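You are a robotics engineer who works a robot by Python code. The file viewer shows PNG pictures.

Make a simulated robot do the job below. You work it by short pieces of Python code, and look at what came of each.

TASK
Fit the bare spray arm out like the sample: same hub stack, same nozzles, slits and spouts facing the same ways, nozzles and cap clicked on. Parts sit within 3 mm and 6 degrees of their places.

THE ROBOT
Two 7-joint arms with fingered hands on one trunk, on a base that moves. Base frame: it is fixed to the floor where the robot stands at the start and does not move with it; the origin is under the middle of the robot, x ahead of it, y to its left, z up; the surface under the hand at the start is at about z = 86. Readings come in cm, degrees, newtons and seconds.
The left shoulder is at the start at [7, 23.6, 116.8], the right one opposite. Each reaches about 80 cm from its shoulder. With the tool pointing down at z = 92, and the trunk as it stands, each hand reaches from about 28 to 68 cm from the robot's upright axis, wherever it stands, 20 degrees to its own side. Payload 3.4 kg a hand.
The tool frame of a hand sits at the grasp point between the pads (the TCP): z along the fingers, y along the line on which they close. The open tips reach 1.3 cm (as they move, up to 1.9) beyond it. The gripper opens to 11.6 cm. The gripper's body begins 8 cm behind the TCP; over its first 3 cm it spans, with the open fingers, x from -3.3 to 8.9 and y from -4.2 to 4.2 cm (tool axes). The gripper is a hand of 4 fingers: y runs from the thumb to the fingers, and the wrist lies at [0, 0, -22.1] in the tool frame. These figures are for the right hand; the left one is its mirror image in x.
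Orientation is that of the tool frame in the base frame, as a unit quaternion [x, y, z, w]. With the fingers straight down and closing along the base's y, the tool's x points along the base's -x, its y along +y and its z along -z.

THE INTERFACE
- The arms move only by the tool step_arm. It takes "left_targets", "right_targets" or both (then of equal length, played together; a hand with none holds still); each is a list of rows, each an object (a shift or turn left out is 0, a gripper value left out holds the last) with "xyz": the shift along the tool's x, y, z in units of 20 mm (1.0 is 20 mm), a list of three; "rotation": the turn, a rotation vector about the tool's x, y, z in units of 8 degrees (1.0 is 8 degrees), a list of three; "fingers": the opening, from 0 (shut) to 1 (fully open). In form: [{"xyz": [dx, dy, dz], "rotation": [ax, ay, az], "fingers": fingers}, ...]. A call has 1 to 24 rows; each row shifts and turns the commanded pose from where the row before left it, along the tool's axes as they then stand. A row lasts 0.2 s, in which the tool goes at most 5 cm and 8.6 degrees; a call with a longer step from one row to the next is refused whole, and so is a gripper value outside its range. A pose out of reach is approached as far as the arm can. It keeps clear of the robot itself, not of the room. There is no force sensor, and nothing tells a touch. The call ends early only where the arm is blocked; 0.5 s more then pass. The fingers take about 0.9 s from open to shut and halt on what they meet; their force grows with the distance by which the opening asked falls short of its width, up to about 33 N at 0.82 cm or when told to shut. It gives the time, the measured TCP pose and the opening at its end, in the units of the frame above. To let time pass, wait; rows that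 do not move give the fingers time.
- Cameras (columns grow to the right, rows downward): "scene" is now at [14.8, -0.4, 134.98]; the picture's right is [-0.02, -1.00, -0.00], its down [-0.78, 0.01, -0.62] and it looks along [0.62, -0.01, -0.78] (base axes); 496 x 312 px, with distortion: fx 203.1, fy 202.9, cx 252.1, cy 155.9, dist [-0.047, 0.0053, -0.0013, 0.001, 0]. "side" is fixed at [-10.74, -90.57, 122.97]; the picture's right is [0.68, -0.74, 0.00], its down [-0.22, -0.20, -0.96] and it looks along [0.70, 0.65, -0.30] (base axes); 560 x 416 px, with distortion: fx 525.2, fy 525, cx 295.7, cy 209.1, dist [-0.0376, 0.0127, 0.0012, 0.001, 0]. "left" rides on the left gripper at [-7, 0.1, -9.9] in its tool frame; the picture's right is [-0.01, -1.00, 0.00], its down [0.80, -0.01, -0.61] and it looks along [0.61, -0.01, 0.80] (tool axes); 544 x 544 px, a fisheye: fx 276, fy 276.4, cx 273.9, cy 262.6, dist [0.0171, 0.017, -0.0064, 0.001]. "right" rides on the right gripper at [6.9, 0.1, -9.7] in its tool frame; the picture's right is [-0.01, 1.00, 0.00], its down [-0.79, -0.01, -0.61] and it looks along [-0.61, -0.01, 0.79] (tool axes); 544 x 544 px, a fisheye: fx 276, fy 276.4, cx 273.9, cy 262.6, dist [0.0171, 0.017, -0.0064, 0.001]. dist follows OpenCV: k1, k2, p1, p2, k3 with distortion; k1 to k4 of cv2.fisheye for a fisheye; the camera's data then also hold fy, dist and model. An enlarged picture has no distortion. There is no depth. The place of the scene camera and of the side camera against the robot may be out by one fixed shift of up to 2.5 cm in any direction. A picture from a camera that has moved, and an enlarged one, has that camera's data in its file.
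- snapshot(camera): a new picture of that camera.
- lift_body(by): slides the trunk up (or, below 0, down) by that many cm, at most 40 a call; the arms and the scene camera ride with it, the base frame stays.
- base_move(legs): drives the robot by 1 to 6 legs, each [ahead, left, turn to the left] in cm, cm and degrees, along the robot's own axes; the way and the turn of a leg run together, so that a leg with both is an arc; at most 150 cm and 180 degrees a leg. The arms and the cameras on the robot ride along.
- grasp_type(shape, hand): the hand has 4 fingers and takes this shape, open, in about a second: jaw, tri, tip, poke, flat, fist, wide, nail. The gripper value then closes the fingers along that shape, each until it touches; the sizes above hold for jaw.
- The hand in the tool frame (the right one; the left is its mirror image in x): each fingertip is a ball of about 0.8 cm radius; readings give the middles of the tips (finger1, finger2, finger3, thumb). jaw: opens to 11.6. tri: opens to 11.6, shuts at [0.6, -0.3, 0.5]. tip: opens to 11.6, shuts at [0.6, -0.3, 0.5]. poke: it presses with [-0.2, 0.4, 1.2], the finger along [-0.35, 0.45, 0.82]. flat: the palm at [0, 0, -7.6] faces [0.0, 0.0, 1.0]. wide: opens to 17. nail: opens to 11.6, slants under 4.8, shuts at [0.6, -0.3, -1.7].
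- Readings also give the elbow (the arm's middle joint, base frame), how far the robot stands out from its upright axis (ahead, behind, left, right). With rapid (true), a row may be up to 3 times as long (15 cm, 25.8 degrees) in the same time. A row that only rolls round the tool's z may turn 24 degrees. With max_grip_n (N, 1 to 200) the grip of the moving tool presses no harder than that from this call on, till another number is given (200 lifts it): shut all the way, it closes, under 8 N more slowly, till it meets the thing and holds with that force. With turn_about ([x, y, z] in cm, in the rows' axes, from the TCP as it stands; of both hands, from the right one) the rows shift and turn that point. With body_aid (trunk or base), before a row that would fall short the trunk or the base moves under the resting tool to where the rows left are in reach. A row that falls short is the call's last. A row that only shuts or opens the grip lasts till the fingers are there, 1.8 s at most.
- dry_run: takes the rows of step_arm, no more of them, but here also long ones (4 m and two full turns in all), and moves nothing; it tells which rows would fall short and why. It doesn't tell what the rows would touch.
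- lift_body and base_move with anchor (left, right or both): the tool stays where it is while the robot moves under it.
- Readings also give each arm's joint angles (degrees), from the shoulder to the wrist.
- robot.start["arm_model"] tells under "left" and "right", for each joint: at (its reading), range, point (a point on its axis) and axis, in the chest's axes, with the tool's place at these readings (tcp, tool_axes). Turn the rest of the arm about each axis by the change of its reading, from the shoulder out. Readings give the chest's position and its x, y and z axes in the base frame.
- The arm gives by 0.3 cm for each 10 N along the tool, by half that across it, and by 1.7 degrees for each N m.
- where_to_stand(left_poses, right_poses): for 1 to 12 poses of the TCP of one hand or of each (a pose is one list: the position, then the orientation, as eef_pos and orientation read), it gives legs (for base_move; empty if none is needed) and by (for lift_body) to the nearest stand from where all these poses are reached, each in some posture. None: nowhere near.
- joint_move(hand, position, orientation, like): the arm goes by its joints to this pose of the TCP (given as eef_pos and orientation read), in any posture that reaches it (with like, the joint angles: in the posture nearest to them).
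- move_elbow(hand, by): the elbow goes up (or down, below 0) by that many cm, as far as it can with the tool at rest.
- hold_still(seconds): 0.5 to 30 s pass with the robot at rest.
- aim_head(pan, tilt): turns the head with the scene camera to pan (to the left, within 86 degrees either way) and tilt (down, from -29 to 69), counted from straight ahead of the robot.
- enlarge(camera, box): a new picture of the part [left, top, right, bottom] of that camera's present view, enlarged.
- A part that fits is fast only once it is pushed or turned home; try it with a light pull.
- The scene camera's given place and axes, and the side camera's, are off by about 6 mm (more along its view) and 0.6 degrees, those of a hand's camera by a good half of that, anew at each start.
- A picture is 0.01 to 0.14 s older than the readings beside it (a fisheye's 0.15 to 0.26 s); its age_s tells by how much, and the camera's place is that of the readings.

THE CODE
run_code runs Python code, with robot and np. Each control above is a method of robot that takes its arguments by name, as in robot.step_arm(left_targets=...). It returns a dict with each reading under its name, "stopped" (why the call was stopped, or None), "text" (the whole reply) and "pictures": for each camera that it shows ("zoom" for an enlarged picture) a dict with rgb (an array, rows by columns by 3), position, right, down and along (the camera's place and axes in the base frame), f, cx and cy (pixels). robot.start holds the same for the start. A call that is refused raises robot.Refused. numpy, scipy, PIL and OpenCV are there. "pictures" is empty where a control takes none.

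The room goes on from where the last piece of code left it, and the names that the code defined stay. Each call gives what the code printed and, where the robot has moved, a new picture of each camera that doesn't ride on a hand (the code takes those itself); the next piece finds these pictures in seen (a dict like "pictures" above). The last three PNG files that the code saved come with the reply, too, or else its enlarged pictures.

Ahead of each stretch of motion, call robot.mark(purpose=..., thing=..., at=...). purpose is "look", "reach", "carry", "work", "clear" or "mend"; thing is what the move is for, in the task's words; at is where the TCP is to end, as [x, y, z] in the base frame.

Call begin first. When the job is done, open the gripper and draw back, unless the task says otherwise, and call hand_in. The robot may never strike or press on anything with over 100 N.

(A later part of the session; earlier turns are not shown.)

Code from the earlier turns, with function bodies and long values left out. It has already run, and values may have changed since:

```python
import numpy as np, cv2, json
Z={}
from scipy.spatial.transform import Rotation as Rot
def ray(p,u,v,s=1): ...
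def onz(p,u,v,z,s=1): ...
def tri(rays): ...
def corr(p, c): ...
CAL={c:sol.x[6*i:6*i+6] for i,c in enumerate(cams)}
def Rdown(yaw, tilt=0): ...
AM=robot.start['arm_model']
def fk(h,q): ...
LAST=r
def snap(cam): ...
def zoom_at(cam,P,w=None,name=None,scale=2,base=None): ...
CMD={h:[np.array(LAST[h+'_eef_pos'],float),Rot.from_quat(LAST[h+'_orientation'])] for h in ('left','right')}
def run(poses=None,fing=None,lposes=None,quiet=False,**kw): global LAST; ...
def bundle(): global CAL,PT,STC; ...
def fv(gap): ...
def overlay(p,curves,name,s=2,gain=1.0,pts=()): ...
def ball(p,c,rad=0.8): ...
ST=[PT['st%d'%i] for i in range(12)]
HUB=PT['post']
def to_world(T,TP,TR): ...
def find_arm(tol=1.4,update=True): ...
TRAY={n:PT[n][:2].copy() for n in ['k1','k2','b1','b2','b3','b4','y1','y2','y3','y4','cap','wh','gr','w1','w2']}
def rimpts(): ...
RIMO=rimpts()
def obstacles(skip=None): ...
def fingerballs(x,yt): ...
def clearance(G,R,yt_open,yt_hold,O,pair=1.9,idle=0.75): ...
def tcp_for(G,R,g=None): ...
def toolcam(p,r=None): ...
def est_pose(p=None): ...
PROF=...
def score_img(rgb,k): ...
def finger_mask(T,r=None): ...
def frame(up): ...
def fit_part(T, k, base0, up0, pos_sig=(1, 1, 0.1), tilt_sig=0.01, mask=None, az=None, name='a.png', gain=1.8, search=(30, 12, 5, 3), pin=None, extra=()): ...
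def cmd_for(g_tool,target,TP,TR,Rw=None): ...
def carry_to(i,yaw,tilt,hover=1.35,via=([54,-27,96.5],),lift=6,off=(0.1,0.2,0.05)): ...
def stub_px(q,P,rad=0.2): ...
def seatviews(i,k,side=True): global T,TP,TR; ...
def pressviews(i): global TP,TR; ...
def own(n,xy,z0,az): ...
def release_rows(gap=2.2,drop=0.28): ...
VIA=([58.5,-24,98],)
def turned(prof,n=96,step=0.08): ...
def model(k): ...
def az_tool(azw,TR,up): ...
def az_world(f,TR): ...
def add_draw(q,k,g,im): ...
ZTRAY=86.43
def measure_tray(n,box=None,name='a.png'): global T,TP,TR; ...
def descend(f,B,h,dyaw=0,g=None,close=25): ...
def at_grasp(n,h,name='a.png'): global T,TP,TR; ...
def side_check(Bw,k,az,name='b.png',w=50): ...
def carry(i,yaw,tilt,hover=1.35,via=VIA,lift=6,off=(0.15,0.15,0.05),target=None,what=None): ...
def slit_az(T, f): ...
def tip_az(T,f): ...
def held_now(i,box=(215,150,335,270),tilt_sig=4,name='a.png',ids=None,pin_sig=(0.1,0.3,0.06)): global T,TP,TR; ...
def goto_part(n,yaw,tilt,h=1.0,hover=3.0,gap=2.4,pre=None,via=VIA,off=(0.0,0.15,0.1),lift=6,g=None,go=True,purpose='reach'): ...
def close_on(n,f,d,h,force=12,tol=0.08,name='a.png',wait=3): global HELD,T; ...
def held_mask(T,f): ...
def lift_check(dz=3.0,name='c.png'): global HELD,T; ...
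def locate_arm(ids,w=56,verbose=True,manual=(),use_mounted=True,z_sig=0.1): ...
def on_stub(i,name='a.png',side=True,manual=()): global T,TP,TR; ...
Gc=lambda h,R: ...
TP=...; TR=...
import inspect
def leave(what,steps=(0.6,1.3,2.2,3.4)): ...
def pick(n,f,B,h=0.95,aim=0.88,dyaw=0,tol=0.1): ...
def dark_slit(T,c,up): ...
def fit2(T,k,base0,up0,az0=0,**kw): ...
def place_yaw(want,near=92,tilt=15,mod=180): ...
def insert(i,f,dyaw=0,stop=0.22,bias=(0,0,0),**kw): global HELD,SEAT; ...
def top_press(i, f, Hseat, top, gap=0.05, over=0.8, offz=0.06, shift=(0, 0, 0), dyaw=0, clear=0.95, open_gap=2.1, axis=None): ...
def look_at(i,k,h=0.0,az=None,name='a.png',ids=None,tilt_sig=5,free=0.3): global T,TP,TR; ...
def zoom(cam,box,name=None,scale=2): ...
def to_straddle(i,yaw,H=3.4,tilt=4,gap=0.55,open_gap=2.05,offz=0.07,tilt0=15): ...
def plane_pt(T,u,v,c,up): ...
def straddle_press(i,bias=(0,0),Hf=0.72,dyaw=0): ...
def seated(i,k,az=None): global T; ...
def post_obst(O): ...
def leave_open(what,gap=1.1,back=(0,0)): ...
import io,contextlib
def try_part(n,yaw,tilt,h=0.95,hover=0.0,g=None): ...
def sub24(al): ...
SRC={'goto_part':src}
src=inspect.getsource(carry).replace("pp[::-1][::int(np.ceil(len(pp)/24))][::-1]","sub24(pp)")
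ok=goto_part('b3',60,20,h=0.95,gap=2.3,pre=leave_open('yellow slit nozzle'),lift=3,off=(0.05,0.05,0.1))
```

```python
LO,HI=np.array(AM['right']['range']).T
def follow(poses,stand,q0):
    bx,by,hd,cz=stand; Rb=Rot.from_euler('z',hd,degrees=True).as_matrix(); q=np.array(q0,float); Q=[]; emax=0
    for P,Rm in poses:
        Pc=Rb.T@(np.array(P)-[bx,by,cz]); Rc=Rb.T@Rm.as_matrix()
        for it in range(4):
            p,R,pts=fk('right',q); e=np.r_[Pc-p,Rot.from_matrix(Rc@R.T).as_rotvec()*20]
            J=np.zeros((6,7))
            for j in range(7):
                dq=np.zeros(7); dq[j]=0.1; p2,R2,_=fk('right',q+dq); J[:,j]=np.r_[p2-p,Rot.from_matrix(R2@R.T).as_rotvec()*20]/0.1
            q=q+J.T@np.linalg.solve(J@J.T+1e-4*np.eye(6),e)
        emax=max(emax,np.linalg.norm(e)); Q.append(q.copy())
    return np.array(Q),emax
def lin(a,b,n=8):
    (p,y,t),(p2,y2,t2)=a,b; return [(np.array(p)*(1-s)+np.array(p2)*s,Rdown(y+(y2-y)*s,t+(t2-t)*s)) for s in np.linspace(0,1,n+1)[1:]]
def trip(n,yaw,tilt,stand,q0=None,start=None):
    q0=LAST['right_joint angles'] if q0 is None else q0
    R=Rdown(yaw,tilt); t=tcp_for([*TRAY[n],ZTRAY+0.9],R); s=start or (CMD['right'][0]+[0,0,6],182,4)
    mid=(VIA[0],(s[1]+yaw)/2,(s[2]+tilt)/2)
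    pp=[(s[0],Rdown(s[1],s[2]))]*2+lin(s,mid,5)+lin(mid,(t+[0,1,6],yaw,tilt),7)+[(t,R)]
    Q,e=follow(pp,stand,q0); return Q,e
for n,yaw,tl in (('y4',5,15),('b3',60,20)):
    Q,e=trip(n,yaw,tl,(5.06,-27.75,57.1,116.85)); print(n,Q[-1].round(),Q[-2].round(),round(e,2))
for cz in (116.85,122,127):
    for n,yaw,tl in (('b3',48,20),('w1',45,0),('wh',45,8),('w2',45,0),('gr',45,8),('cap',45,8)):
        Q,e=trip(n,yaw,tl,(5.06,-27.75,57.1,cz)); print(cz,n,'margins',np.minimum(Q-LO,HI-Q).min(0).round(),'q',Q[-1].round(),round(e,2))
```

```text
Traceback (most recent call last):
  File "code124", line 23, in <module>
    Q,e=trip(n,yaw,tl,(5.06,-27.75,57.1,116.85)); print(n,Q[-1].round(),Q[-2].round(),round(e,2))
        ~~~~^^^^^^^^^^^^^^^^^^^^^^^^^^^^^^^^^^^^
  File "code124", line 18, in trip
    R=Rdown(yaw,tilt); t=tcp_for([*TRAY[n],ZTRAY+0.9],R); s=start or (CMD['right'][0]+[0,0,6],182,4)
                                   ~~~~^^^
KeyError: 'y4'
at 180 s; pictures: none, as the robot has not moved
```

```python
for cz in (116.85,122,127):
    for n,yaw,tl in (('b3',60,20),('w1',45,0),('wh',45,8),('w2',45,0),('gr',45,8),('cap',45,8)):
        Q,e=trip(n,yaw,tl,(5.06,-27.75,57.1,cz)); print(cz,n,'margins',np.minimum(Q-LO,HI-Q).min(0).round(),'q',Q[-1].round(),round(e,2))
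for cz in (116.85,122,127):
    for P,yaw,tl in ((ST[6]+[0,0,0.3],92,20),(HUB+[0,0,2.5],45,0),(HUB+[0,0,-3.7],45,0),(HUB+[0,0,-3.7],90,0),(HUB+[0,0,-3.7],0,0),(HUB+[0,0,-3],60,8)):
        R=Rdown(yaw,tl); t=tcp_for(P,R); Q,e=follow(lin((CMD['right'][0],182,4),(t,yaw,tl),10),(5.06,-27.75,57.1,cz),LAST['right_joint angles']); print(cz,P,yaw,tl,'margins',np.minimum(Q-LO,HI-Q)[-1].round(),'q',Q[-1].round(),round(e,2))
```

```text
116.85 b3 margins [86. -1. 43. 22. 48. 20. 10.] q [  84.  146. -104.   92.  113.  -63. -155.] 0.0
116.85 w1 margins [89. 15. 45. 20. 63. 19. 10.] q [  79.  126. -102.   77.  101.  -72. -130.] 0.0
116.85 wh margins [89. -9. 44.  2. 63. 20. 10.] q [  74.  152. -103.  140.   84.  -58.  -91.] 0.0
116.85 w2 margins [89. 26. 37. 20. 43. 19. 10.] q [  76.   96. -110.   28.  121.  -76. -150.] 0.01
116.85 gr margins [89. 29. 50. 20. 48. 20. 10.] q [  71.   99.  -97.   45.  116.  -69. -137.] 0.0
116.85 cap margins [ 89. -15.  43.  12.  62.  20.  10.] q [  80.  160. -104.  121.   93.  -63. -119.] 0.0
122 b3 margins [88.  2. 33. 22. 43. 25.  9.] q [  82.  141. -114.   88.  120.  -52. -161.] 0.0
122 w1 margins [93. 18. 36. 20. 55. 25.  9.] q [  76.  121. -111.   73.  109.  -61. -132.] 0.0
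122 wh margins [93. -3. 36.  3. 68. 25.  9.] q [  66.  143. -111.  135.   77.  -44.  -84.] 0.0
122 w2 margins [ 93.  27.  10.  12. -10.  25.   9.] q [  51.   82. -137.   14.  174.  -71. -161.] 0.23
122 gr margins [93. 31. 39. 20. 31. 25.  9.] q [  66.   92. -108.   38.  133.  -61. -143.] 0.0
122 cap margins [ 93. -10.  33.  13.  64.  25.   9.] q [  73.  152. -114.  118.   94.  -47. -118.] 0.0
127 b3 margins [88.  8. 22. 24. 35. 30.  4.] q [  82.  134. -125.   83.  129.  -44. -168.] 0.0
127 w1 margins [96. 22. 25. 21. 45. 30.  8.] q [  74.  113. -122.   67.  119.  -51. -136.] 0.0
127 wh margins [98.  6. 30.  7. 73. 30.  8.] q [  60.  131. -117.  130.   67.  -32.  -72.] 0.0
127 w2 margins [ 98.  31. -15.  21. -34.  30.   3.] q [  58.   81. -162.   29.  198.  -61. -169.] 4.84
127 gr margins [98. 34. 30. 22.  4. 30.  8.] q [  51.   80. -117.   24.  160.  -59. -153.] 0.03
127 cap margins [98. -2. 24. 15. 63. 30.  8.] q [  67.  141. -123.  113.   96.  -32. -116.] 0.0
116.85 [44.215 12.13  88.41 ] 92 20 margins [100.  59.  71.  53.  96.  41. 101.] q [ 70.  36. -76.  91.  68. -74. -71.] 0.0
116.85 [44.    17.525 94.8  ] 45 0 margins [ 85.  28.  72.  37.  88.  20. 127.] q [ 85.   5. -75.  39.  76. -95. -45.] 0.0
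116.85 [44.    17.525 88.6  ] 45 0 margins [ 91.  27.  71.  35.  90.  26. 126.] q [ 79.   4. -76.  37.  74. -89. -46.] 0.0
116.85 [44.    17.525 88.6  ] 90 0 margins [90. 25. 68. 33. 88. 27. 82.] q [ 80.   2. -79.  35.  76. -88. -90.] 0.0
116.85 [44.    17.525 88.6  ] 0 0 margins [ 93.  32.  74.  43.  93.  24. 170.] q [ 77.   9. -73.  45.  71. -91.   2.] 0.0
116.85 [44.    17.525 89.3  ] 60 8 margins [ 92.  35.  70.  54.  94.  30. 122.] q [ 78.  12. -77.  56.  70. -85. -50.] 0.0
122 [44.215 12.13  88.41 ] 92 20 margins [105.  58.  70.  56. 100.  46. 100.] q [ 65.  35. -77.  88.  64. -69. -72.] 0.0
122 [44.    17.525 94.8  ] 45 0 margins [ 90.  27.  72.  36.  91.  25. 127.] q [ 80.   4. -75.  38.  73. -90. -45.] 0.0
122 [44.    17.525 88.6  ] 45 0 margins [ 95.  23.  71.  27.  93.  32. 123.] q [ 75.  -0. -76.  29.  71. -83. -49.] 0.0
122 [44.    17.525 88.6  ] 90 0 margins [94. 20. 68. 25. 90. 32. 78.] q [ 76.  -3. -79.  27.  74. -83. -94.] 0.0
122 [44.    17.525 88.6  ] 0 0 margins [ 98.  29.  74.  38.  96.  29. 171.] q [ 72.   6. -73.  40.  68. -86.  -1.] 0.0
122 [44.    17.525 89.3  ] 60 8 margins [ 97.  34.  69.  51.  97.  35. 120.] q [ 73.  11. -78.  53.  67. -80. -52.] 0.0
127 [44.215 12.13  88.41 ] 92 20 margins [110.  55.  69.  61. 103.  52.  98.] q [ 60.  32. -78.  83.  61. -63. -74.] 0.0
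127 [44.    17.525 94.8  ] 45 0 margins [ 94.  24.  71.  29.  93.  30. 124.] q [ 76.   1. -76.  31.  71. -85. -48.] 0.0
127 [44.    17.525 88.6  ] 45 0 margins [ 97.   9.  72.  -1.  93.  41. 110.] q [ 73. -14. -75.   1.  71. -74. -62.] 0.51
127 [44.    17.525 88.6  ] 90 0 margins [96.  6. 69. -4. 91. 41. 65.] q [  74.  -17.  -78.   -2.   73.  -74. -107.] 0.45
127 [44.    17.525 88.6  ] 0 0 margins [101.  23.  74.  26.  98.  36. 166.] q [ 69.   0. -73.  28.  66. -79.  -6.] 0.0
127 [44.    17.525 89.3  ] 60 8 margins [101.  30.  68.  43.  99.  40. 118.] q [ 69.   7. -79.  45.  65. -75. -54.] 0.0
at 180 s; pictures: none, as the robot has not moved
```

```python
def nullstep(q,step):
    p,R,_=fk('right',q); J=np.zeros((6,7))
    for j in range(7):
        dq=np.zeros(7); dq[j]=0.1; p2,R2,_=fk('right',q+dq); J[:,j]=np.r_[p2-p,Rot.from_matrix(R2@R.T).as_rotvec()*20]/0.1
    n=np.linalg.svd(J)[2][-1]; dz=fk('right',q+n)[2][3][2]-fk('right',q)[2][3][2]; return q+n*np.sign(dz)*step
def elbow_by(q,pose,stand,by):
    z0=fk('right',q)[2][3][2]
    for k in range(80):
        if abs(fk('right',q)[2][3][2]-z0)>=abs(by): break
        q=follow([pose],stand,nullstep(q,np.sign(by)*2))[0][-1]
    return q
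S0=(5.06,-27.75,57.1,116.85); pose=(CMD['right'][0]+[0,0,6],CMD['right'][1]); qa=follow([pose],S0,LAST['right_joint angles'])[0][-1]
for by in (0,-4,-8):
    q=elbow_by(qa,pose,S0,by) if by else qa; print('elbow by',by,q.round(),fk('right',q)[2][3][2]+116.85)
    for n,yaw,tl in (('b3',50,20),('w1',45,0),('wh',45,8),('w2',45,0),('gr',45,8),('cap',45,8)):
        Q,e=trip(n,yaw,tl,S0,q0=q); print('  ',n,'margins',np.minimum(Q-LO,HI-Q).min(0).round(),'q',Q[-1].round(),'elbow z',round(fk('right',Q[-1])[2][3][2]+116.85))
print({k:v for k,v in robot.start.items() if k in('stands out',)})
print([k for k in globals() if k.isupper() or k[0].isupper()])
```

```text
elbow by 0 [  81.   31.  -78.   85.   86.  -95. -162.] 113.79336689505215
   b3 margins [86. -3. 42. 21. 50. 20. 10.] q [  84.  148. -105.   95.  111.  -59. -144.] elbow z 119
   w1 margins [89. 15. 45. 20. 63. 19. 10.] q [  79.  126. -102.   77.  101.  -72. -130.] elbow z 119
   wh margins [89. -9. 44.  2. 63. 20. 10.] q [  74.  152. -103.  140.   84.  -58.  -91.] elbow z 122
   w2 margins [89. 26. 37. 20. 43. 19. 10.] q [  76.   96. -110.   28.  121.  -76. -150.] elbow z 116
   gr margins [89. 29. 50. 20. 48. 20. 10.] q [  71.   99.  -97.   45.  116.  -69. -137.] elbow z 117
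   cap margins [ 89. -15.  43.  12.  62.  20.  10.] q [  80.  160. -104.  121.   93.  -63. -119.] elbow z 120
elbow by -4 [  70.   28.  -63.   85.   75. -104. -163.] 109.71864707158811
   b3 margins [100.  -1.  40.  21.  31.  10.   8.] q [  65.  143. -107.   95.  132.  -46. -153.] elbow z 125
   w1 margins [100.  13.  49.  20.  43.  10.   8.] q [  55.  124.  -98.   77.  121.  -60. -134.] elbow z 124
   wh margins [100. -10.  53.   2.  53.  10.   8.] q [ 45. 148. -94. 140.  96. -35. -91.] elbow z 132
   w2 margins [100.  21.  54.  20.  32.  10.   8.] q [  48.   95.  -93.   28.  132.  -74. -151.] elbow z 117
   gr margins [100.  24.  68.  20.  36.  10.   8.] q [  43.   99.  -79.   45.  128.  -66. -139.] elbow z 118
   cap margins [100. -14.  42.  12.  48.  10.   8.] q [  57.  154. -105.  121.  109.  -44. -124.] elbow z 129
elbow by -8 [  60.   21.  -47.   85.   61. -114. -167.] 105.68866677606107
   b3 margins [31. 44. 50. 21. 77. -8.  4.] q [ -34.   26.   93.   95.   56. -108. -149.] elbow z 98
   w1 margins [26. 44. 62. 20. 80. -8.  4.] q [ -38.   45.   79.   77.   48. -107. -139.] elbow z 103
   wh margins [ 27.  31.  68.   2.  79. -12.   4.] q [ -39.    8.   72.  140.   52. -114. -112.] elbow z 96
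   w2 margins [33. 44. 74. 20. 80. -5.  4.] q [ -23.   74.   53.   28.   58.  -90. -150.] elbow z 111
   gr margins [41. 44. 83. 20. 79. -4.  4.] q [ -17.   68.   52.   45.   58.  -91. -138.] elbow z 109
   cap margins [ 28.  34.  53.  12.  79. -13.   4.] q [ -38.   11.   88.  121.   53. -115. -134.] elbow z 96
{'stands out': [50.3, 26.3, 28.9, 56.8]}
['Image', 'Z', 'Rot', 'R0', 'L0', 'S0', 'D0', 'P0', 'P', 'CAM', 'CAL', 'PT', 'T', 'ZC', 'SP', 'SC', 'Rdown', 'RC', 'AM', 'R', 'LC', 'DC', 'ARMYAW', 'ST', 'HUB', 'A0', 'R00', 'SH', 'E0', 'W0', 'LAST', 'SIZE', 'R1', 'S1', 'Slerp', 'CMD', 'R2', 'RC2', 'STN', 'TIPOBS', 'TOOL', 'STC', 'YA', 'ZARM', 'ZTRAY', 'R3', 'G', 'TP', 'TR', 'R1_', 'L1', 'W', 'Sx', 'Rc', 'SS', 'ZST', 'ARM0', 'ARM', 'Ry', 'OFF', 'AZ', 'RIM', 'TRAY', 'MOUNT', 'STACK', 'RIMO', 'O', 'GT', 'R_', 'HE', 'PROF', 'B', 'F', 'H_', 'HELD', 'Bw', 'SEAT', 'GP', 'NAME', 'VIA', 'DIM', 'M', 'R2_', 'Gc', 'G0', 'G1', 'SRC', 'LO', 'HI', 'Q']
at 180 s; pictures: none, as the robot has not moved
```

```python
for n,yaw,tl in (('cap',45,8),('wh',45,8),('b3',55,20)):
    Q,e=trip(n,yaw,tl,S0); q=Q[-1]; R=Rdown(yaw,tl); pose=(tcp_for([*TRAY[n],ZTRAY+0.9],R),R); print(n)
    for k in range(7):
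        print('  ',q.round(),'elbow z',round(fk('right',q)[2][3][2]+116.85,1),'min margin',np.minimum(q-LO,HI-q).min().round())
        q=elbow_by(q,pose,S0,-3)
def pz(P,R): return [float(x) for x in P]+[float(x) for x in R.as_quat()]
ps=[pz(tcp_for([*TRAY[n],ZTRAY+0.9],Rdown(45,t)),Rdown(45,t)) for n,t in (('cap',8),('wh',8),('w1',0),('gr',8))]+[pz(tcp_for(HUB+[0,0,-3],Rdown(60,0)),Rdown(60,0))]
print(robot.where_to_stand(right_poses=ps)['text'])
```

```text
cap
   [  80.  160. -104.  121.   93.  -63. -119.] elbow z 120.4 min margin -13.0
   [  88.  162. -103.  121.   88.  -70. -119.] elbow z 117.0 min margin -15.0
   [  96.  163. -102.  121.   83.  -78. -119.] elbow z 113.5 min margin -16.0
   [ 104.  165. -101.  121.   79.  -85. -121.] elbow z 110.0 min margin -18.0
   [ 112.  166.  -99.  121.   74.  -92. -122.] elbow z 106.6 min margin -19.0
   [ 120.  167.  -97.  121.   69.  -99. -125.] elbow z 103.4 min margin -20.0
   [ 129.  168.  -95.  121.   63. -106. -128.] elbow z 100.0 min margin -21.0
wh
   [  74.  152. -103.  140.   84.  -58.  -91.] elbow z 122.5 min margin -5.0
   [  83.  154. -105.  140.   81.  -66.  -92.] elbow z 119.1 min margin -7.0
   [  91.  156. -106.  140.   78.  -73.  -93.] elbow z 115.5 min margin -9.0
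   [  98.  158. -107.  140.   75.  -79.  -95.] elbow z 112.5 min margin -11.0
   [ 105.  160. -108.  140.   72.  -85.  -97.] elbow z 109.5 min margin -13.0
   [ 113.  163. -109.  140.   68.  -92.  -99.] elbow z 106.0 min margin -16.0
   [ 121.  165. -109.  140.   64.  -99. -102.] elbow z 102.7 min margin -18.0
b3
   [  84.  147. -104.   94.  112.  -61. -150.] elbow z 118.4 min margin 0.0
   [  93.  149. -103.   94.  104.  -67. -147.] elbow z 115.2 min margin -2.0
   [ 102.  150. -101.   94.   96.  -74. -146.] elbow z 111.9 min margin -3.0
   [ 110.  152.  -98.   94.   89.  -82. -146.] elbow z 108.6 min margin -5.0
   [ 119.  153.  -96.   94.   81.  -89. -146.] elbow z 105.4 min margin -6.0
   [ 130.  153.  -93.   94.   72.  -97. -148.] elbow z 102.1 min margin -6.0
   [ 141.  153.  -89.   94.   62. -105. -152.] elbow z 99.0 min margin -6.0
legs: None
by: None
at 180 s; pictures: scene, side
```

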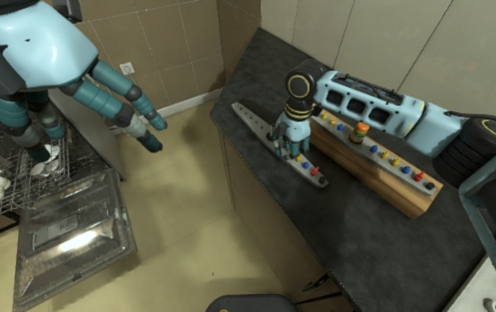

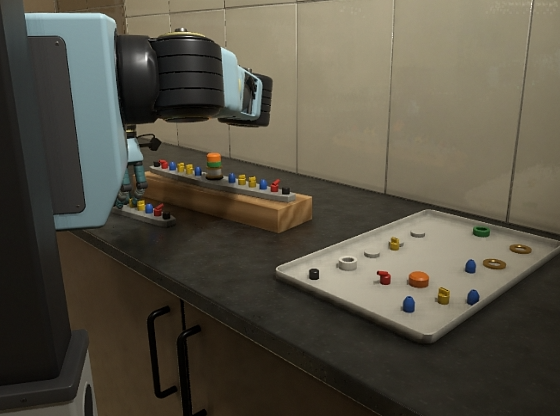

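```python
p=snap('left'); overlay(p,[],'a.png',gain=1.8)
p2=snap('scene'); overlay(p2,[],'b.png',gain=1.8)
p3=zoom('side',[0,216,270,416]); overlay(p3,[],'c.png',gain=1.8)
print(p['position'],p['along'],p['down'])
```

```text
[ 10.9   14.16 126.92] [-0.28  -0.539 -0.795] [-0.367 -0.705  0.607]
at 180 s; pictures: a.png, b.png, c.png
```

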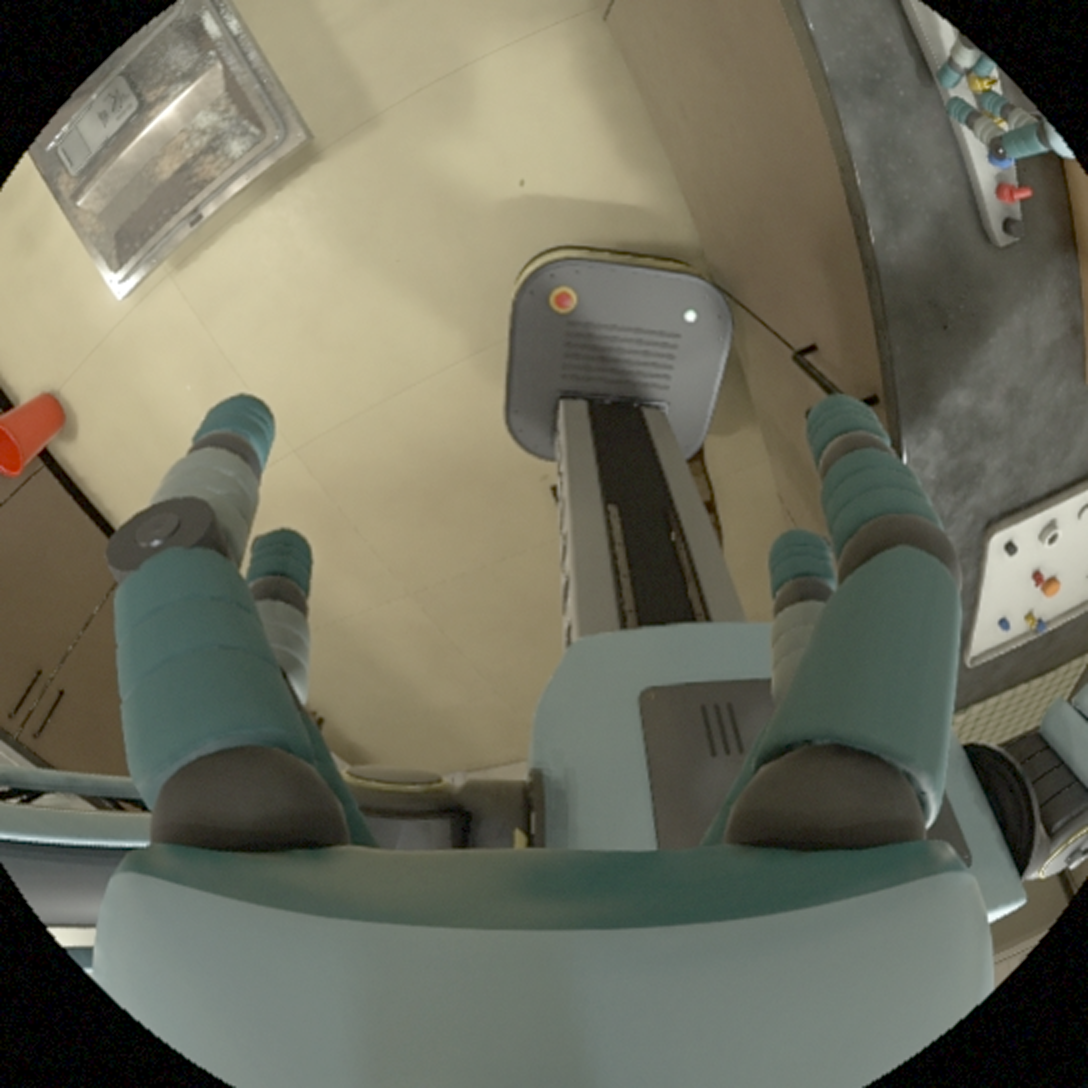

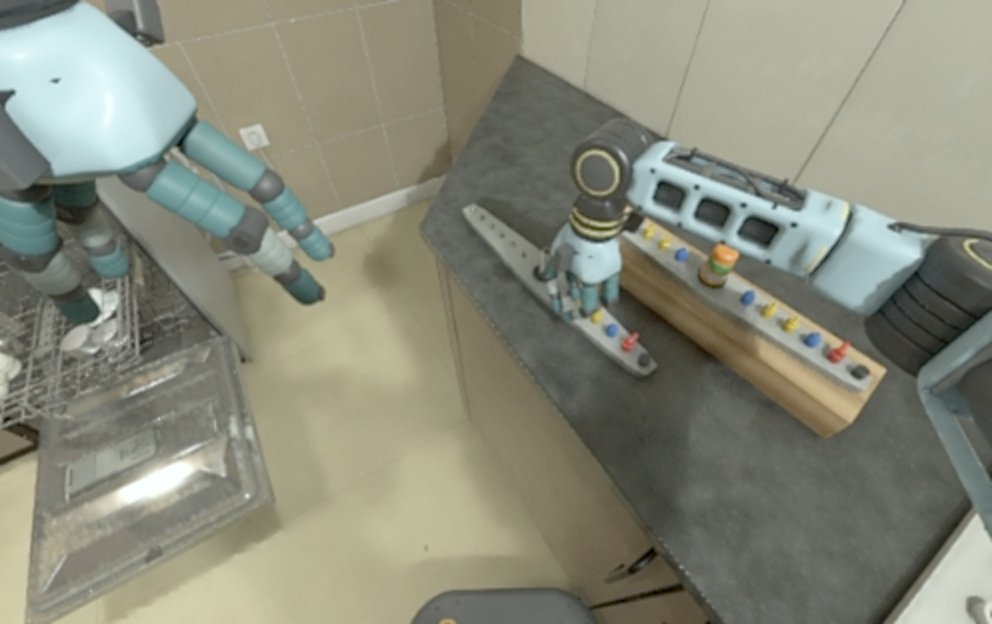

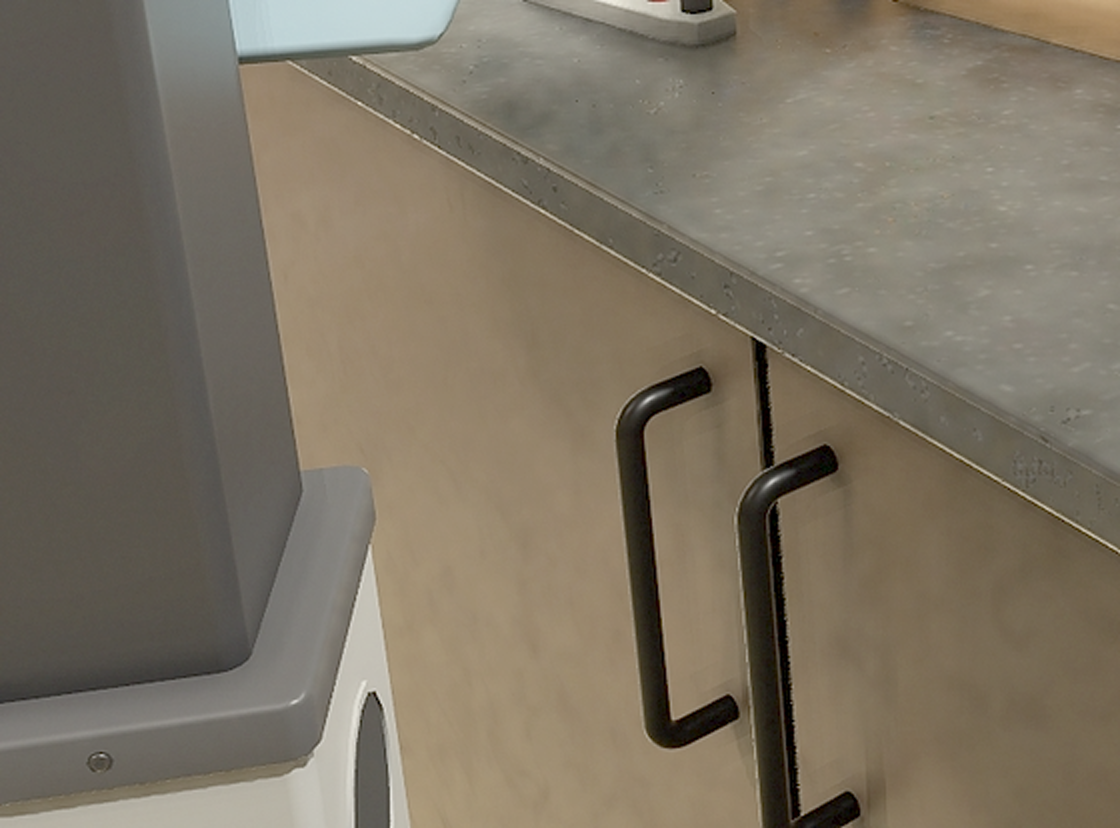

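```python
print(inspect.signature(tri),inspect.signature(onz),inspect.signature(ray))
ps_=corr(p2,CAL['scene']+STC[('scene',1)])
def hit(p,u,v,z):
    o,d=ray(p,(u+.5)/2-.5,(v+.5)/2-.5); return o+d*(z-o[2])/d[2]
Rb=Rot.from_euler('z',57.1,degrees=True)
for z in (15,20,25,30):
    a=hit(p,564,299,z); b_=hit(ps_,446,624,z); print(z,a,b_)
for z in (20,25):
    out=[hit(p,u,v,z) for u,v in ((505,410),(511,310),(525,275),(560,256),(620,260),(690,275),(720,295),(733,325),(722,390),(705,445),(525,450))]
    print(z,[tuple(Rb.inv().apply(q-[5.06,-27.73,0])[:2].round(1)) for q in out],'max x',max(q[0] for q in out))
print('floor line',[hit(p,u,v,0).round(1) for u,v in ((610,20),(660,150),(705,265),(760,440),(790,520))])
print('counter edge',[hit(p,u,v,86).round(1) for u,v in ((810,30),(850,160),(875,260),(898,400))],[hit(ps_,u,v,86).round(1) for u,v in ((421,233),(560,412),(700,600))])
```

```text
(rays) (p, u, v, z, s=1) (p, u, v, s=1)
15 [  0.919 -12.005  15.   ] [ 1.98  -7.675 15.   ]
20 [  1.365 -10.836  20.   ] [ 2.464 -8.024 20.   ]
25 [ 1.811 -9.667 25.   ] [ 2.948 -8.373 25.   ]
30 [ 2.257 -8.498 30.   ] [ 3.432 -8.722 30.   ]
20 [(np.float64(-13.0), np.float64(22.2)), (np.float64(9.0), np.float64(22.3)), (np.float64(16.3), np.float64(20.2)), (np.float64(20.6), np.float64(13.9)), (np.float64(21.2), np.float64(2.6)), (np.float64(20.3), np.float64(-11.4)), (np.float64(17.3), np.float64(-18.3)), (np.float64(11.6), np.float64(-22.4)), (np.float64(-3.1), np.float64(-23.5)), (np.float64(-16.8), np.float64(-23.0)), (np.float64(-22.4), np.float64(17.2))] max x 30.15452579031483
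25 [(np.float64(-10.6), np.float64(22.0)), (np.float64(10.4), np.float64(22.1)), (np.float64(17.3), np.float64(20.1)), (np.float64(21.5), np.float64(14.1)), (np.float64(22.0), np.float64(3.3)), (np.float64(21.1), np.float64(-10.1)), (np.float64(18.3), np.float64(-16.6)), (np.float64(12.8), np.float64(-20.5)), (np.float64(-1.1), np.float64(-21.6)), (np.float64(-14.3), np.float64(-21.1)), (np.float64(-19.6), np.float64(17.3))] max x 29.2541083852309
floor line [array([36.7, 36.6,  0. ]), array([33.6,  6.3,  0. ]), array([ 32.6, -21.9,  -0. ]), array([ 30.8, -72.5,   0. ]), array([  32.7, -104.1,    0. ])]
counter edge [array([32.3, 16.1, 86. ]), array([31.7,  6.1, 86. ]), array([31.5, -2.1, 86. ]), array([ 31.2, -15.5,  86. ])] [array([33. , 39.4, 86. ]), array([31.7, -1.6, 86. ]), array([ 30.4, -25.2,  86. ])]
at 180 s; pictures: none, as the robot has not moved
```

```python
import time
AX=np.array(AM['right']['axis'],float); AX/=np.linalg.norm(AX,axis=1,keepdims=True); PTS=np.array(AM['right']['point'],float); AT=np.array(AM['right']['at']); TCP0=np.array(AM['right']['tcp']); TA0=np.array(AM['right']['tool_axes']).T
def fkb(Q):
    n=len(Q); R=np.tile(np.eye(3),(n,1,1)); t=np.zeros((n,3)); A=[]; Pp=[]
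    for i in range(7):
        A.append(R@AX[i]); Pp.append(R@PTS[i]+t); Ri=Rot.from_rotvec(np.outer(np.radians(Q[:,i]-AT[i]),AX[i])).as_matrix()
        t=t+np.einsum('nij,nj->ni',R,PTS[i]-Ri@PTS[i]); R=R@Ri
    return R@TCP0+t,R@TA0,np.stack(A,1),np.stack(Pp,1)
def ik6(P,Rm,stands,q0,q1=None):
    S=np.array(stands,float); Rb=Rot.from_euler('z',S[:,2:3],degrees=True).as_matrix(); Pc=np.einsum('nji,nj->ni',Rb,np.array(P)-S[:,[0,1,3]]); Rc=np.swapaxes(Rb,1,2)@Rm.as_matrix()
    Q=np.tile(np.array(q0,float),(len(S),1))
    for it in range(25):
        p,R,A,Pp=fkb(Q); e=np.c_[Pc-p,20*Rot.from_matrix(Rc@np.swapaxes(R,1,2)).as_rotvec()]
        J=np.concatenate([np.cross(A,p[:,None]-Pp),20*A],2).swapaxes(1,2)[:,:,1:]*np.pi/180
        dq=np.linalg.solve(np.swapaxes(J,1,2)@J+2e-4*np.eye(6),np.einsum('nij,ni->nj',J,e)[...,None])[...,0]
        Q[:,1:]+=dq*np.minimum(1,20/np.abs(dq).max(1,keepdims=True)); Q[:,3]=np.maximum(Q[:,3],-2)
    err=np.linalg.norm(e,axis=1); m=np.minimum(Q-LO,HI-Q); m[:,3]=np.minimum((Q[:,3]-14)*0.7,HI[3]-Q[:,3])
    return Q,np.where(err<0.1,m[:,1:6].min(1),-20-err)
def marg(G,yaw,tilt,stands,tray):
    R=Rdown(yaw,tilt); t=tcp_for(G,R); out=[]
    for dz in (0,5):
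        Q,m=ik6(t+[0,0,dz],R,stands,[78,130,-100,80,105,-65,-80-yaw] if tray else [72,30,-75,80,72,-88,15-yaw]); out.append(m)
    return np.minimum(*out),Q[:,6]
stands=[(5.0+0.025*(y+27),y,h,z) for y in np.arange(-31,-13,2) for h in (25,30,35,40,45,50,57) for z in (114,117,120,123)]
t0=time.time(); res={}
for n,yaw,tl in (('b3',50,20),('w1',45,0),('wh',30,6),('w2',0,0),('gr',0,6),('cap',30,6)): res[n]=marg([*TRAY[n],ZTRAY+0.8],yaw,tl,stands,True)[0]
res['st6']=marg(ST[6]+[0,0,0.3],92,20,stands,False)[0]; res['hub']=marg(HUB+[0,0,-3.7],45,0,stands,False)[0]; res['hub6']=marg(HUB+[0,0,-3],45,6,stands,False)[0]
print(time.time()-t0,list(res))
for keys in (list(res),[k for k in res if k!='w2'],['w1','wh','gr','cap','hub','hub6'],['b3','st6','w2','hub']):
    m=np.min([res[k] for k in keys],0); print(keys)
    for j in np.argsort(-m)[:4]: print('  ',np.round(stands[j],1),round(m[j],1),{k:int(res[k][j]) for k in res})
j=[i for i,s in enumerate(stands) if s[1]==-27 and s[2]==57]
for i in j: print(stands[i],{k:int(res[k][i]) for k in res})
```

```text
2.511242151260376 ['b3', 'w1', 'wh', 'w2', 'gr', 'cap', 'st6', 'hub', 'hub6']
['b3', 'w1', 'wh', 'w2', 'gr', 'cap', 'st6', 'hub', 'hub6']
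   [  5. -29.  57. 117.] -20.3 {'b3': -2, 'w1': 18, 'wh': -4, 'w2': 0, 'gr': 22, 'cap': -13, 'st6': 33, 'hub': -20, 'hub6': 13}
   [  5. -29.  57. 120.] -20.4 {'b3': 0, 'w1': 20, 'wh': -2, 'w2': -20, 'gr': 20, 'cap': -11, 'st6': 38, 'hub': -20, 'hub6': 18}
   [  5. -27.  57. 114.] -20.4 {'b3': -3, 'w1': 17, 'wh': -9, 'w2': -20, 'gr': 21, 'cap': -15, 'st6': 28, 'hub': 4, 'hub6': 7}
   [  5. -27.  57. 117.] -20.6 {'b3': -2, 'w1': 18, 'wh': -8, 'w2': -20, 'gr': 19, 'cap': -14, 'st6': 33, 'hub': 10, 'hub6': 12}
['b3', 'w1', 'wh', 'gr', 'cap', 'st6', 'hub', 'hub6']
   [  5.1 -23.   45.  117. ] 1.8 {'b3': 13, 'w1': 32, 'wh': 7, 'w2': -23, 'gr': 8, 'cap': 1, 'st6': 32, 'hub': 5, 'hub6': 13}
   [  5.1 -23.   45.  120. ] 1.6 {'b3': 14, 'w1': 36, 'wh': 7, 'w2': -21, 'gr': 1, 'cap': 3, 'st6': 37, 'hub': 7, 'hub6': 18}
   [  5.2 -21.   45.  114. ] -0.1 {'b3': 12, 'w1': 27, 'wh': 4, 'w2': -23, 'gr': 4, 'cap': 0, 'st6': 27, 'hub': 4, 'hub6': 7}
   [  5. -25.  50. 123.] -0.8 {'b3': 10, 'w1': 31, 'wh': 6, 'w2': -21, 'gr': 6, 'cap': 0, 'st6': 43, 'hub': 2, 'hub6': 20}
['w1', 'wh', 'gr', 'cap', 'hub', 'hub6']
   [  5.1 -23.   45.  117. ] 1.8 {'b3': 13, 'w1': 32, 'wh': 7, 'w2': -23, 'gr': 8, 'cap': 1, 'st6': 32, 'hub': 5, 'hub6': 13}
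   [  5.1 -23.   45.  120. ] 1.6 {'b3': 14, 'w1': 36, 'wh': 7, 'w2': -21, 'gr': 1, 'cap': 3, 'st6': 37, 'hub': 7, 'hub6': 18}
   [  5.2 -21.   45.  114. ] -0.1 {'b3': 12, 'w1': 27, 'wh': 4, 'w2': -23, 'gr': 4, 'cap': 0, 'st6': 27, 'hub': 4, 'hub6': 7}
   [  5. -25.  50. 123.] -0.8 {'b3': 10, 'w1': 31, 'wh': 6, 'w2': -21, 'gr': 6, 'cap': 0, 'st6': 43, 'hub': 2, 'hub6': 20}
['b3', 'st6', 'w2', 'hub']
   [  5. -29.  57. 117.] -20.3 {'b3': -2, 'w1': 18, 'wh': -4, 'w2': 0, 'gr': 22, 'cap': -13, 'st6': 33, 'hub': -20, 'hub6': 13}
   [  5. -29.  57. 120.] -20.4 {'b3': 0, 'w1': 20, 'wh': -2, 'w2': -20, 'gr': 20, 'cap': -11, 'st6': 38, 'hub': -20, 'hub6': 18}
   [  5. -27.  57. 114.] -20.4 {'b3': -3, 'w1': 17, 'wh': -9, 'w2': -20, 'gr': 21, 'cap': -15, 'st6': 28, 'hub': 4, 'hub6': 7}
   [  5. -27.  57. 117.] -20.6 {'b3': -2, 'w1': 18, 'wh': -8, 'w2': -20, 'gr': 19, 'cap': -14, 'st6': 33, 'hub': 10, 'hub6': 12}
(np.float64(5.0), np.int64(-27), 57, 114) {'b3': -3, 'w1': 17, 'wh': -9, 'w2': -20, 'gr': 21, 'cap': -15, 'st6': 28, 'hub': 4, 'hub6': 7}
(np.float64(5.0), np.int64(-27), 57, 117) {'b3': -2, 'w1': 18, 'wh': -8, 'w2': -20, 'gr': 19, 'cap': -14, 'st6': 33, 'hub': 10, 'hub6': 12}
(np.float64(5.0), np.int64(-27), 57, 120) {'b3': 0, 'w1': 20, 'wh': -6, 'w2': -20, 'gr': 16, 'cap': -12, 'st6': 39, 'hub': 15, 'hub6': 18}
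(np.float64(5.0), np.int64(-27), 57, 123) {'b3': 1, 'w1': 22, 'wh': -3, 'w2': -21, 'gr': 12, 'cap': -9, 'st6': 44, 'hub': 13, 'hub6': 23}
at 180 s; pictures: none, as the robot has not moved
```

```python
c,Rc=CMD['right']
GN=np.array([1.9,0.0,1.2])
pre=([(c+[0,0,z],Rc) for z in (0.35,0.7,1.5,2.9,4.6,6.0)],[fv(1.1),None,None,None,None,None])
for yaw in (62,56):
    print(yaw,goto_part('w2',yaw,8,h=0.0,hover=3.2,pre=pre,lift=1.5,g=GN,go=False),goto_part('w2',yaw,8,h=0.0,hover=0,pre=pre,lift=1.5,g=GN,go=False))
```

```text
ok 21
ok 21
62 True True
ok 21
ok 21
56 True True
at 180 s; pictures: scene, side
```

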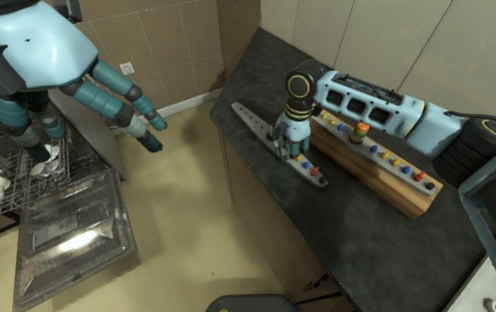

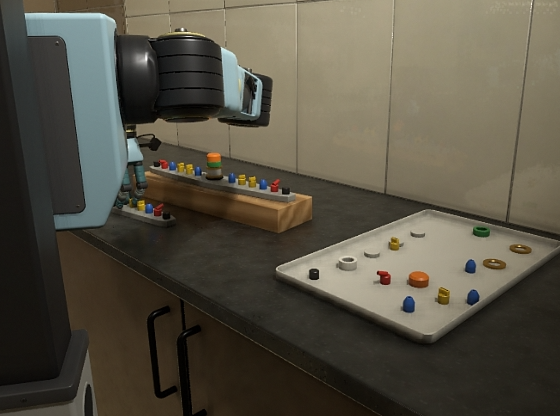

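```python
robot.mark(purpose='clear',thing='yellow slit nozzle',at=[float(x) for x in c+[0,0,6]])
run(*pre,quiet=True)
robot.mark(purpose='reach',thing='brass washer',at=[78.9,-59.5,87.9])
LAST=robot.grasp_type(shape='nail',hand='right'); print(LAST['right_fingertips'],LAST['right_finger_gap'])
ok=goto_part('w2',62,6,h=0.0,hover=3.2,gap=4.45,lift=1.5,g=GN,off=(0.05,0.05,0.1))
if ok:
    overlay(snap('right'),[],'b.png',gain=1.4)
    Z['s']=zoom_at('side',[*TRAY['w2'],ZTRAY+3],90); overlay(Z['s'],[],'c.png',gain=1.5)
    f,B=measure_tray('w2') if 'w2' in PROF else (None,None)
    f,B=measure_tray('w2')
```

```text
[[1.8, 6.36, 0.5], [-1.83, 6.37, 0.53], [-1.93, -6.4, 0.52], [1.79, -6.56, 0.52]] 11.47
t 187.7 stopped None pos [78.87, -59.46, 91.06] err [-0.03  0.24  0.14] yaw,lean (np.float64(62.07), array([2.84, 5.05])) gap 4.49 q [80.1, 107.3, -97.5, 43.4, 110.0, -78.5, -161.5] elbow [48.35, -54.48, 117.64] chest z 116.92
  tips [[1.91, 2.8, -1.38], [-1.85, 2.68, -1.35], [-1.93, -2.66, -1.46], [1.91, -2.67, -1.39]]
w base [ 2.365 -0.123  4.179] shift [ 0.006 -0.018  0.283] tilt [0. 0.] az 117.9 n 194 med|e| 0.18
w2 at [ 78.105 -61.209  86.713] az 0.0 TP-CMD [-0.01   0.265  0.186]
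at 188 s; pictures: scene, side, b.png, c.png, a.png
```

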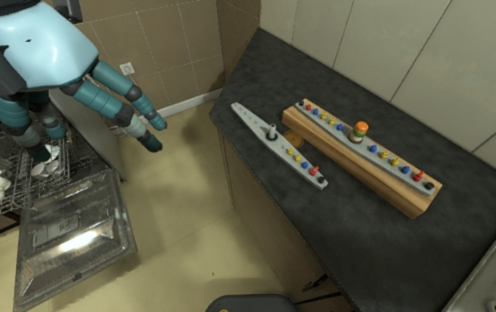

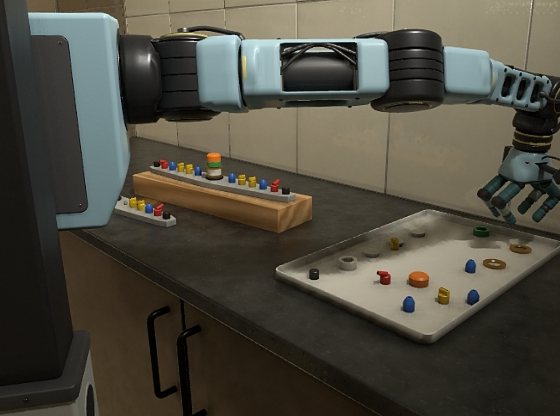

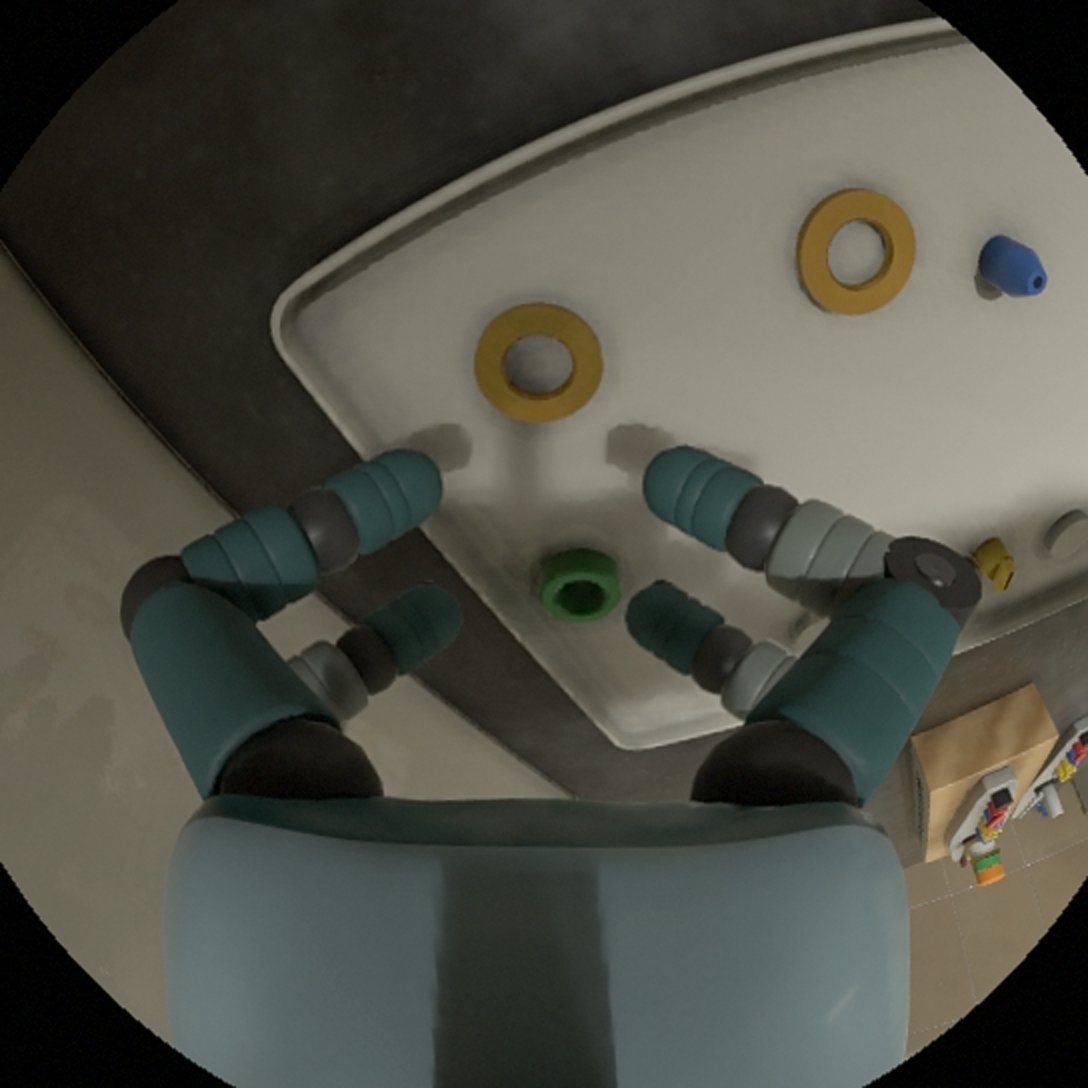

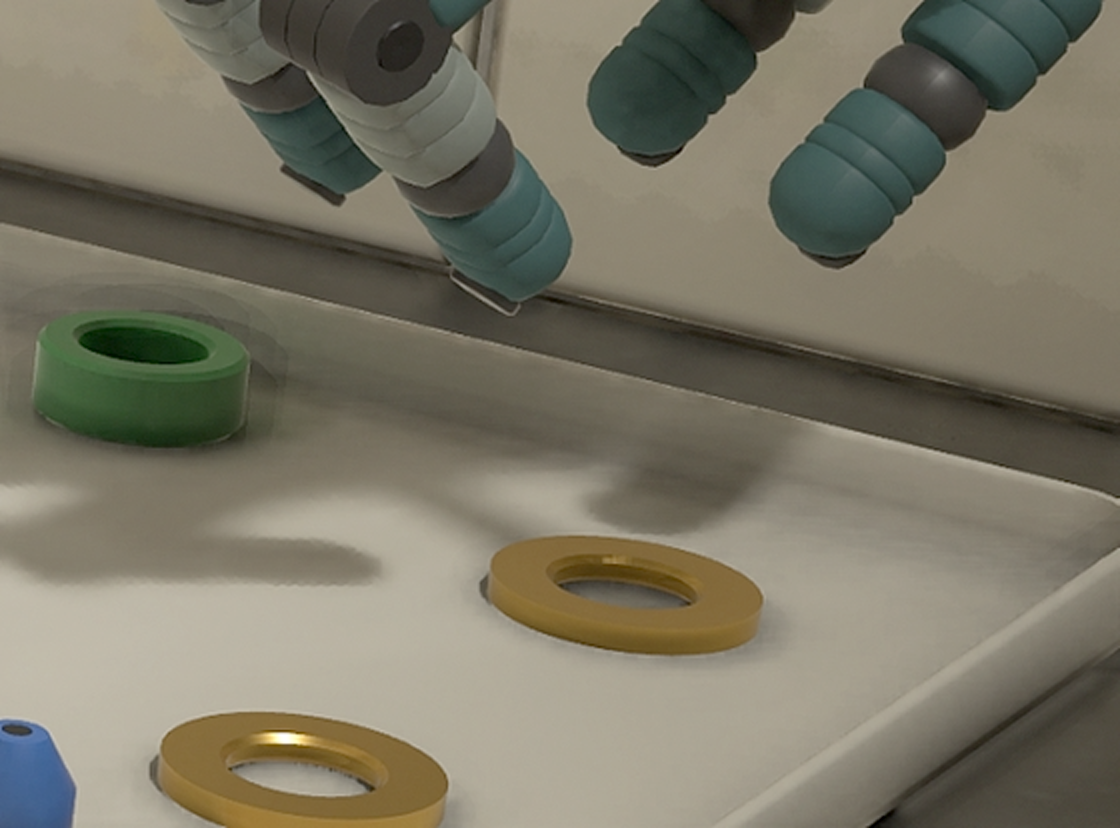

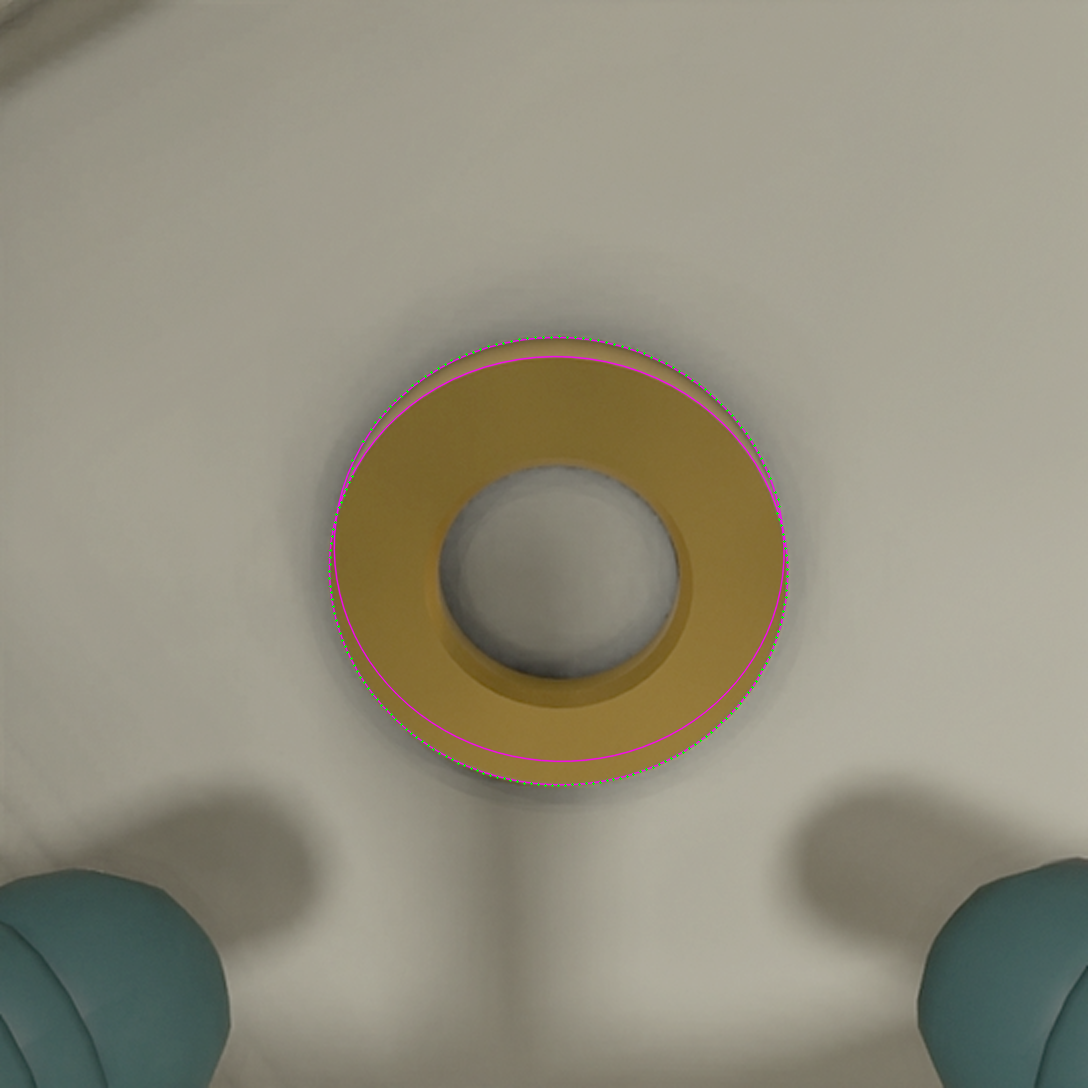

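```python
PROF['w']=[(1.8,0.02),(1.8,0.39)]
f,B=measure_tray('w2',name=None)
Tb=toolcam(snap('right'))
def onx(T,u,v,x):
    o,d=ray(T,(u+.5)/2-.5,(v+.5)/2-.5); return o+d*(x-o[0])/d[0]
for nm,u,v in (('ball',407,486),('joint',323,530),('knuckle',160,605),('ballR',680,484),('jointR',762,526),('knuckleR',930,585)): print(nm,onx(Tb,u,v,1.9).round(2))
q=corr(zoom_at('side',TP+TR.apply([1.9,2.7,-1.4]),40),CAL['side'])
tips=[TP+TR.apply(t) for t in ([1.9,2.72,-1.4],[-1.9,2.72,-1.4])]
overlay(q,[(ball(q,t,0.76),(255,255,0)) for t in tips],'a.png',gain=1.6)
Bw=to_world(Tb,TP,TR)
rim=np.array([[*o[1],88.0] for o in RIMO if np.linalg.norm(o[1]-TRAY['w2'])<14])
q=to_world(toolcam(zoom('right',[120,110,330,320])),TP,TR)
overlay(q,[],'b.png',gain=1.5,pts=[(p_,(255,0,0)) for p_ in rim[::2]])
```

```text
w base [ 2.28  -0.128  4.404] shift [-0.101 -0.012  0.067] tilt [-0.  0.] az 117.9 n 193 med|e| 0.17
w2 at [ 78.16  -61.117  86.497] az 0.0 TP-CMD [-0.01   0.265  0.186]
ball [ 1.9 -2.7 -1.4]
joint [ 1.9  -4.04 -2.82]
knuckle [ 1.9  -6.59 -4.93]
ballR [ 1.9   2.74 -1.41]
jointR [ 1.9   4.04 -2.8 ]
knuckleR [ 1.9   6.85 -4.56]
at 188 s; pictures: a.png, b.png
```

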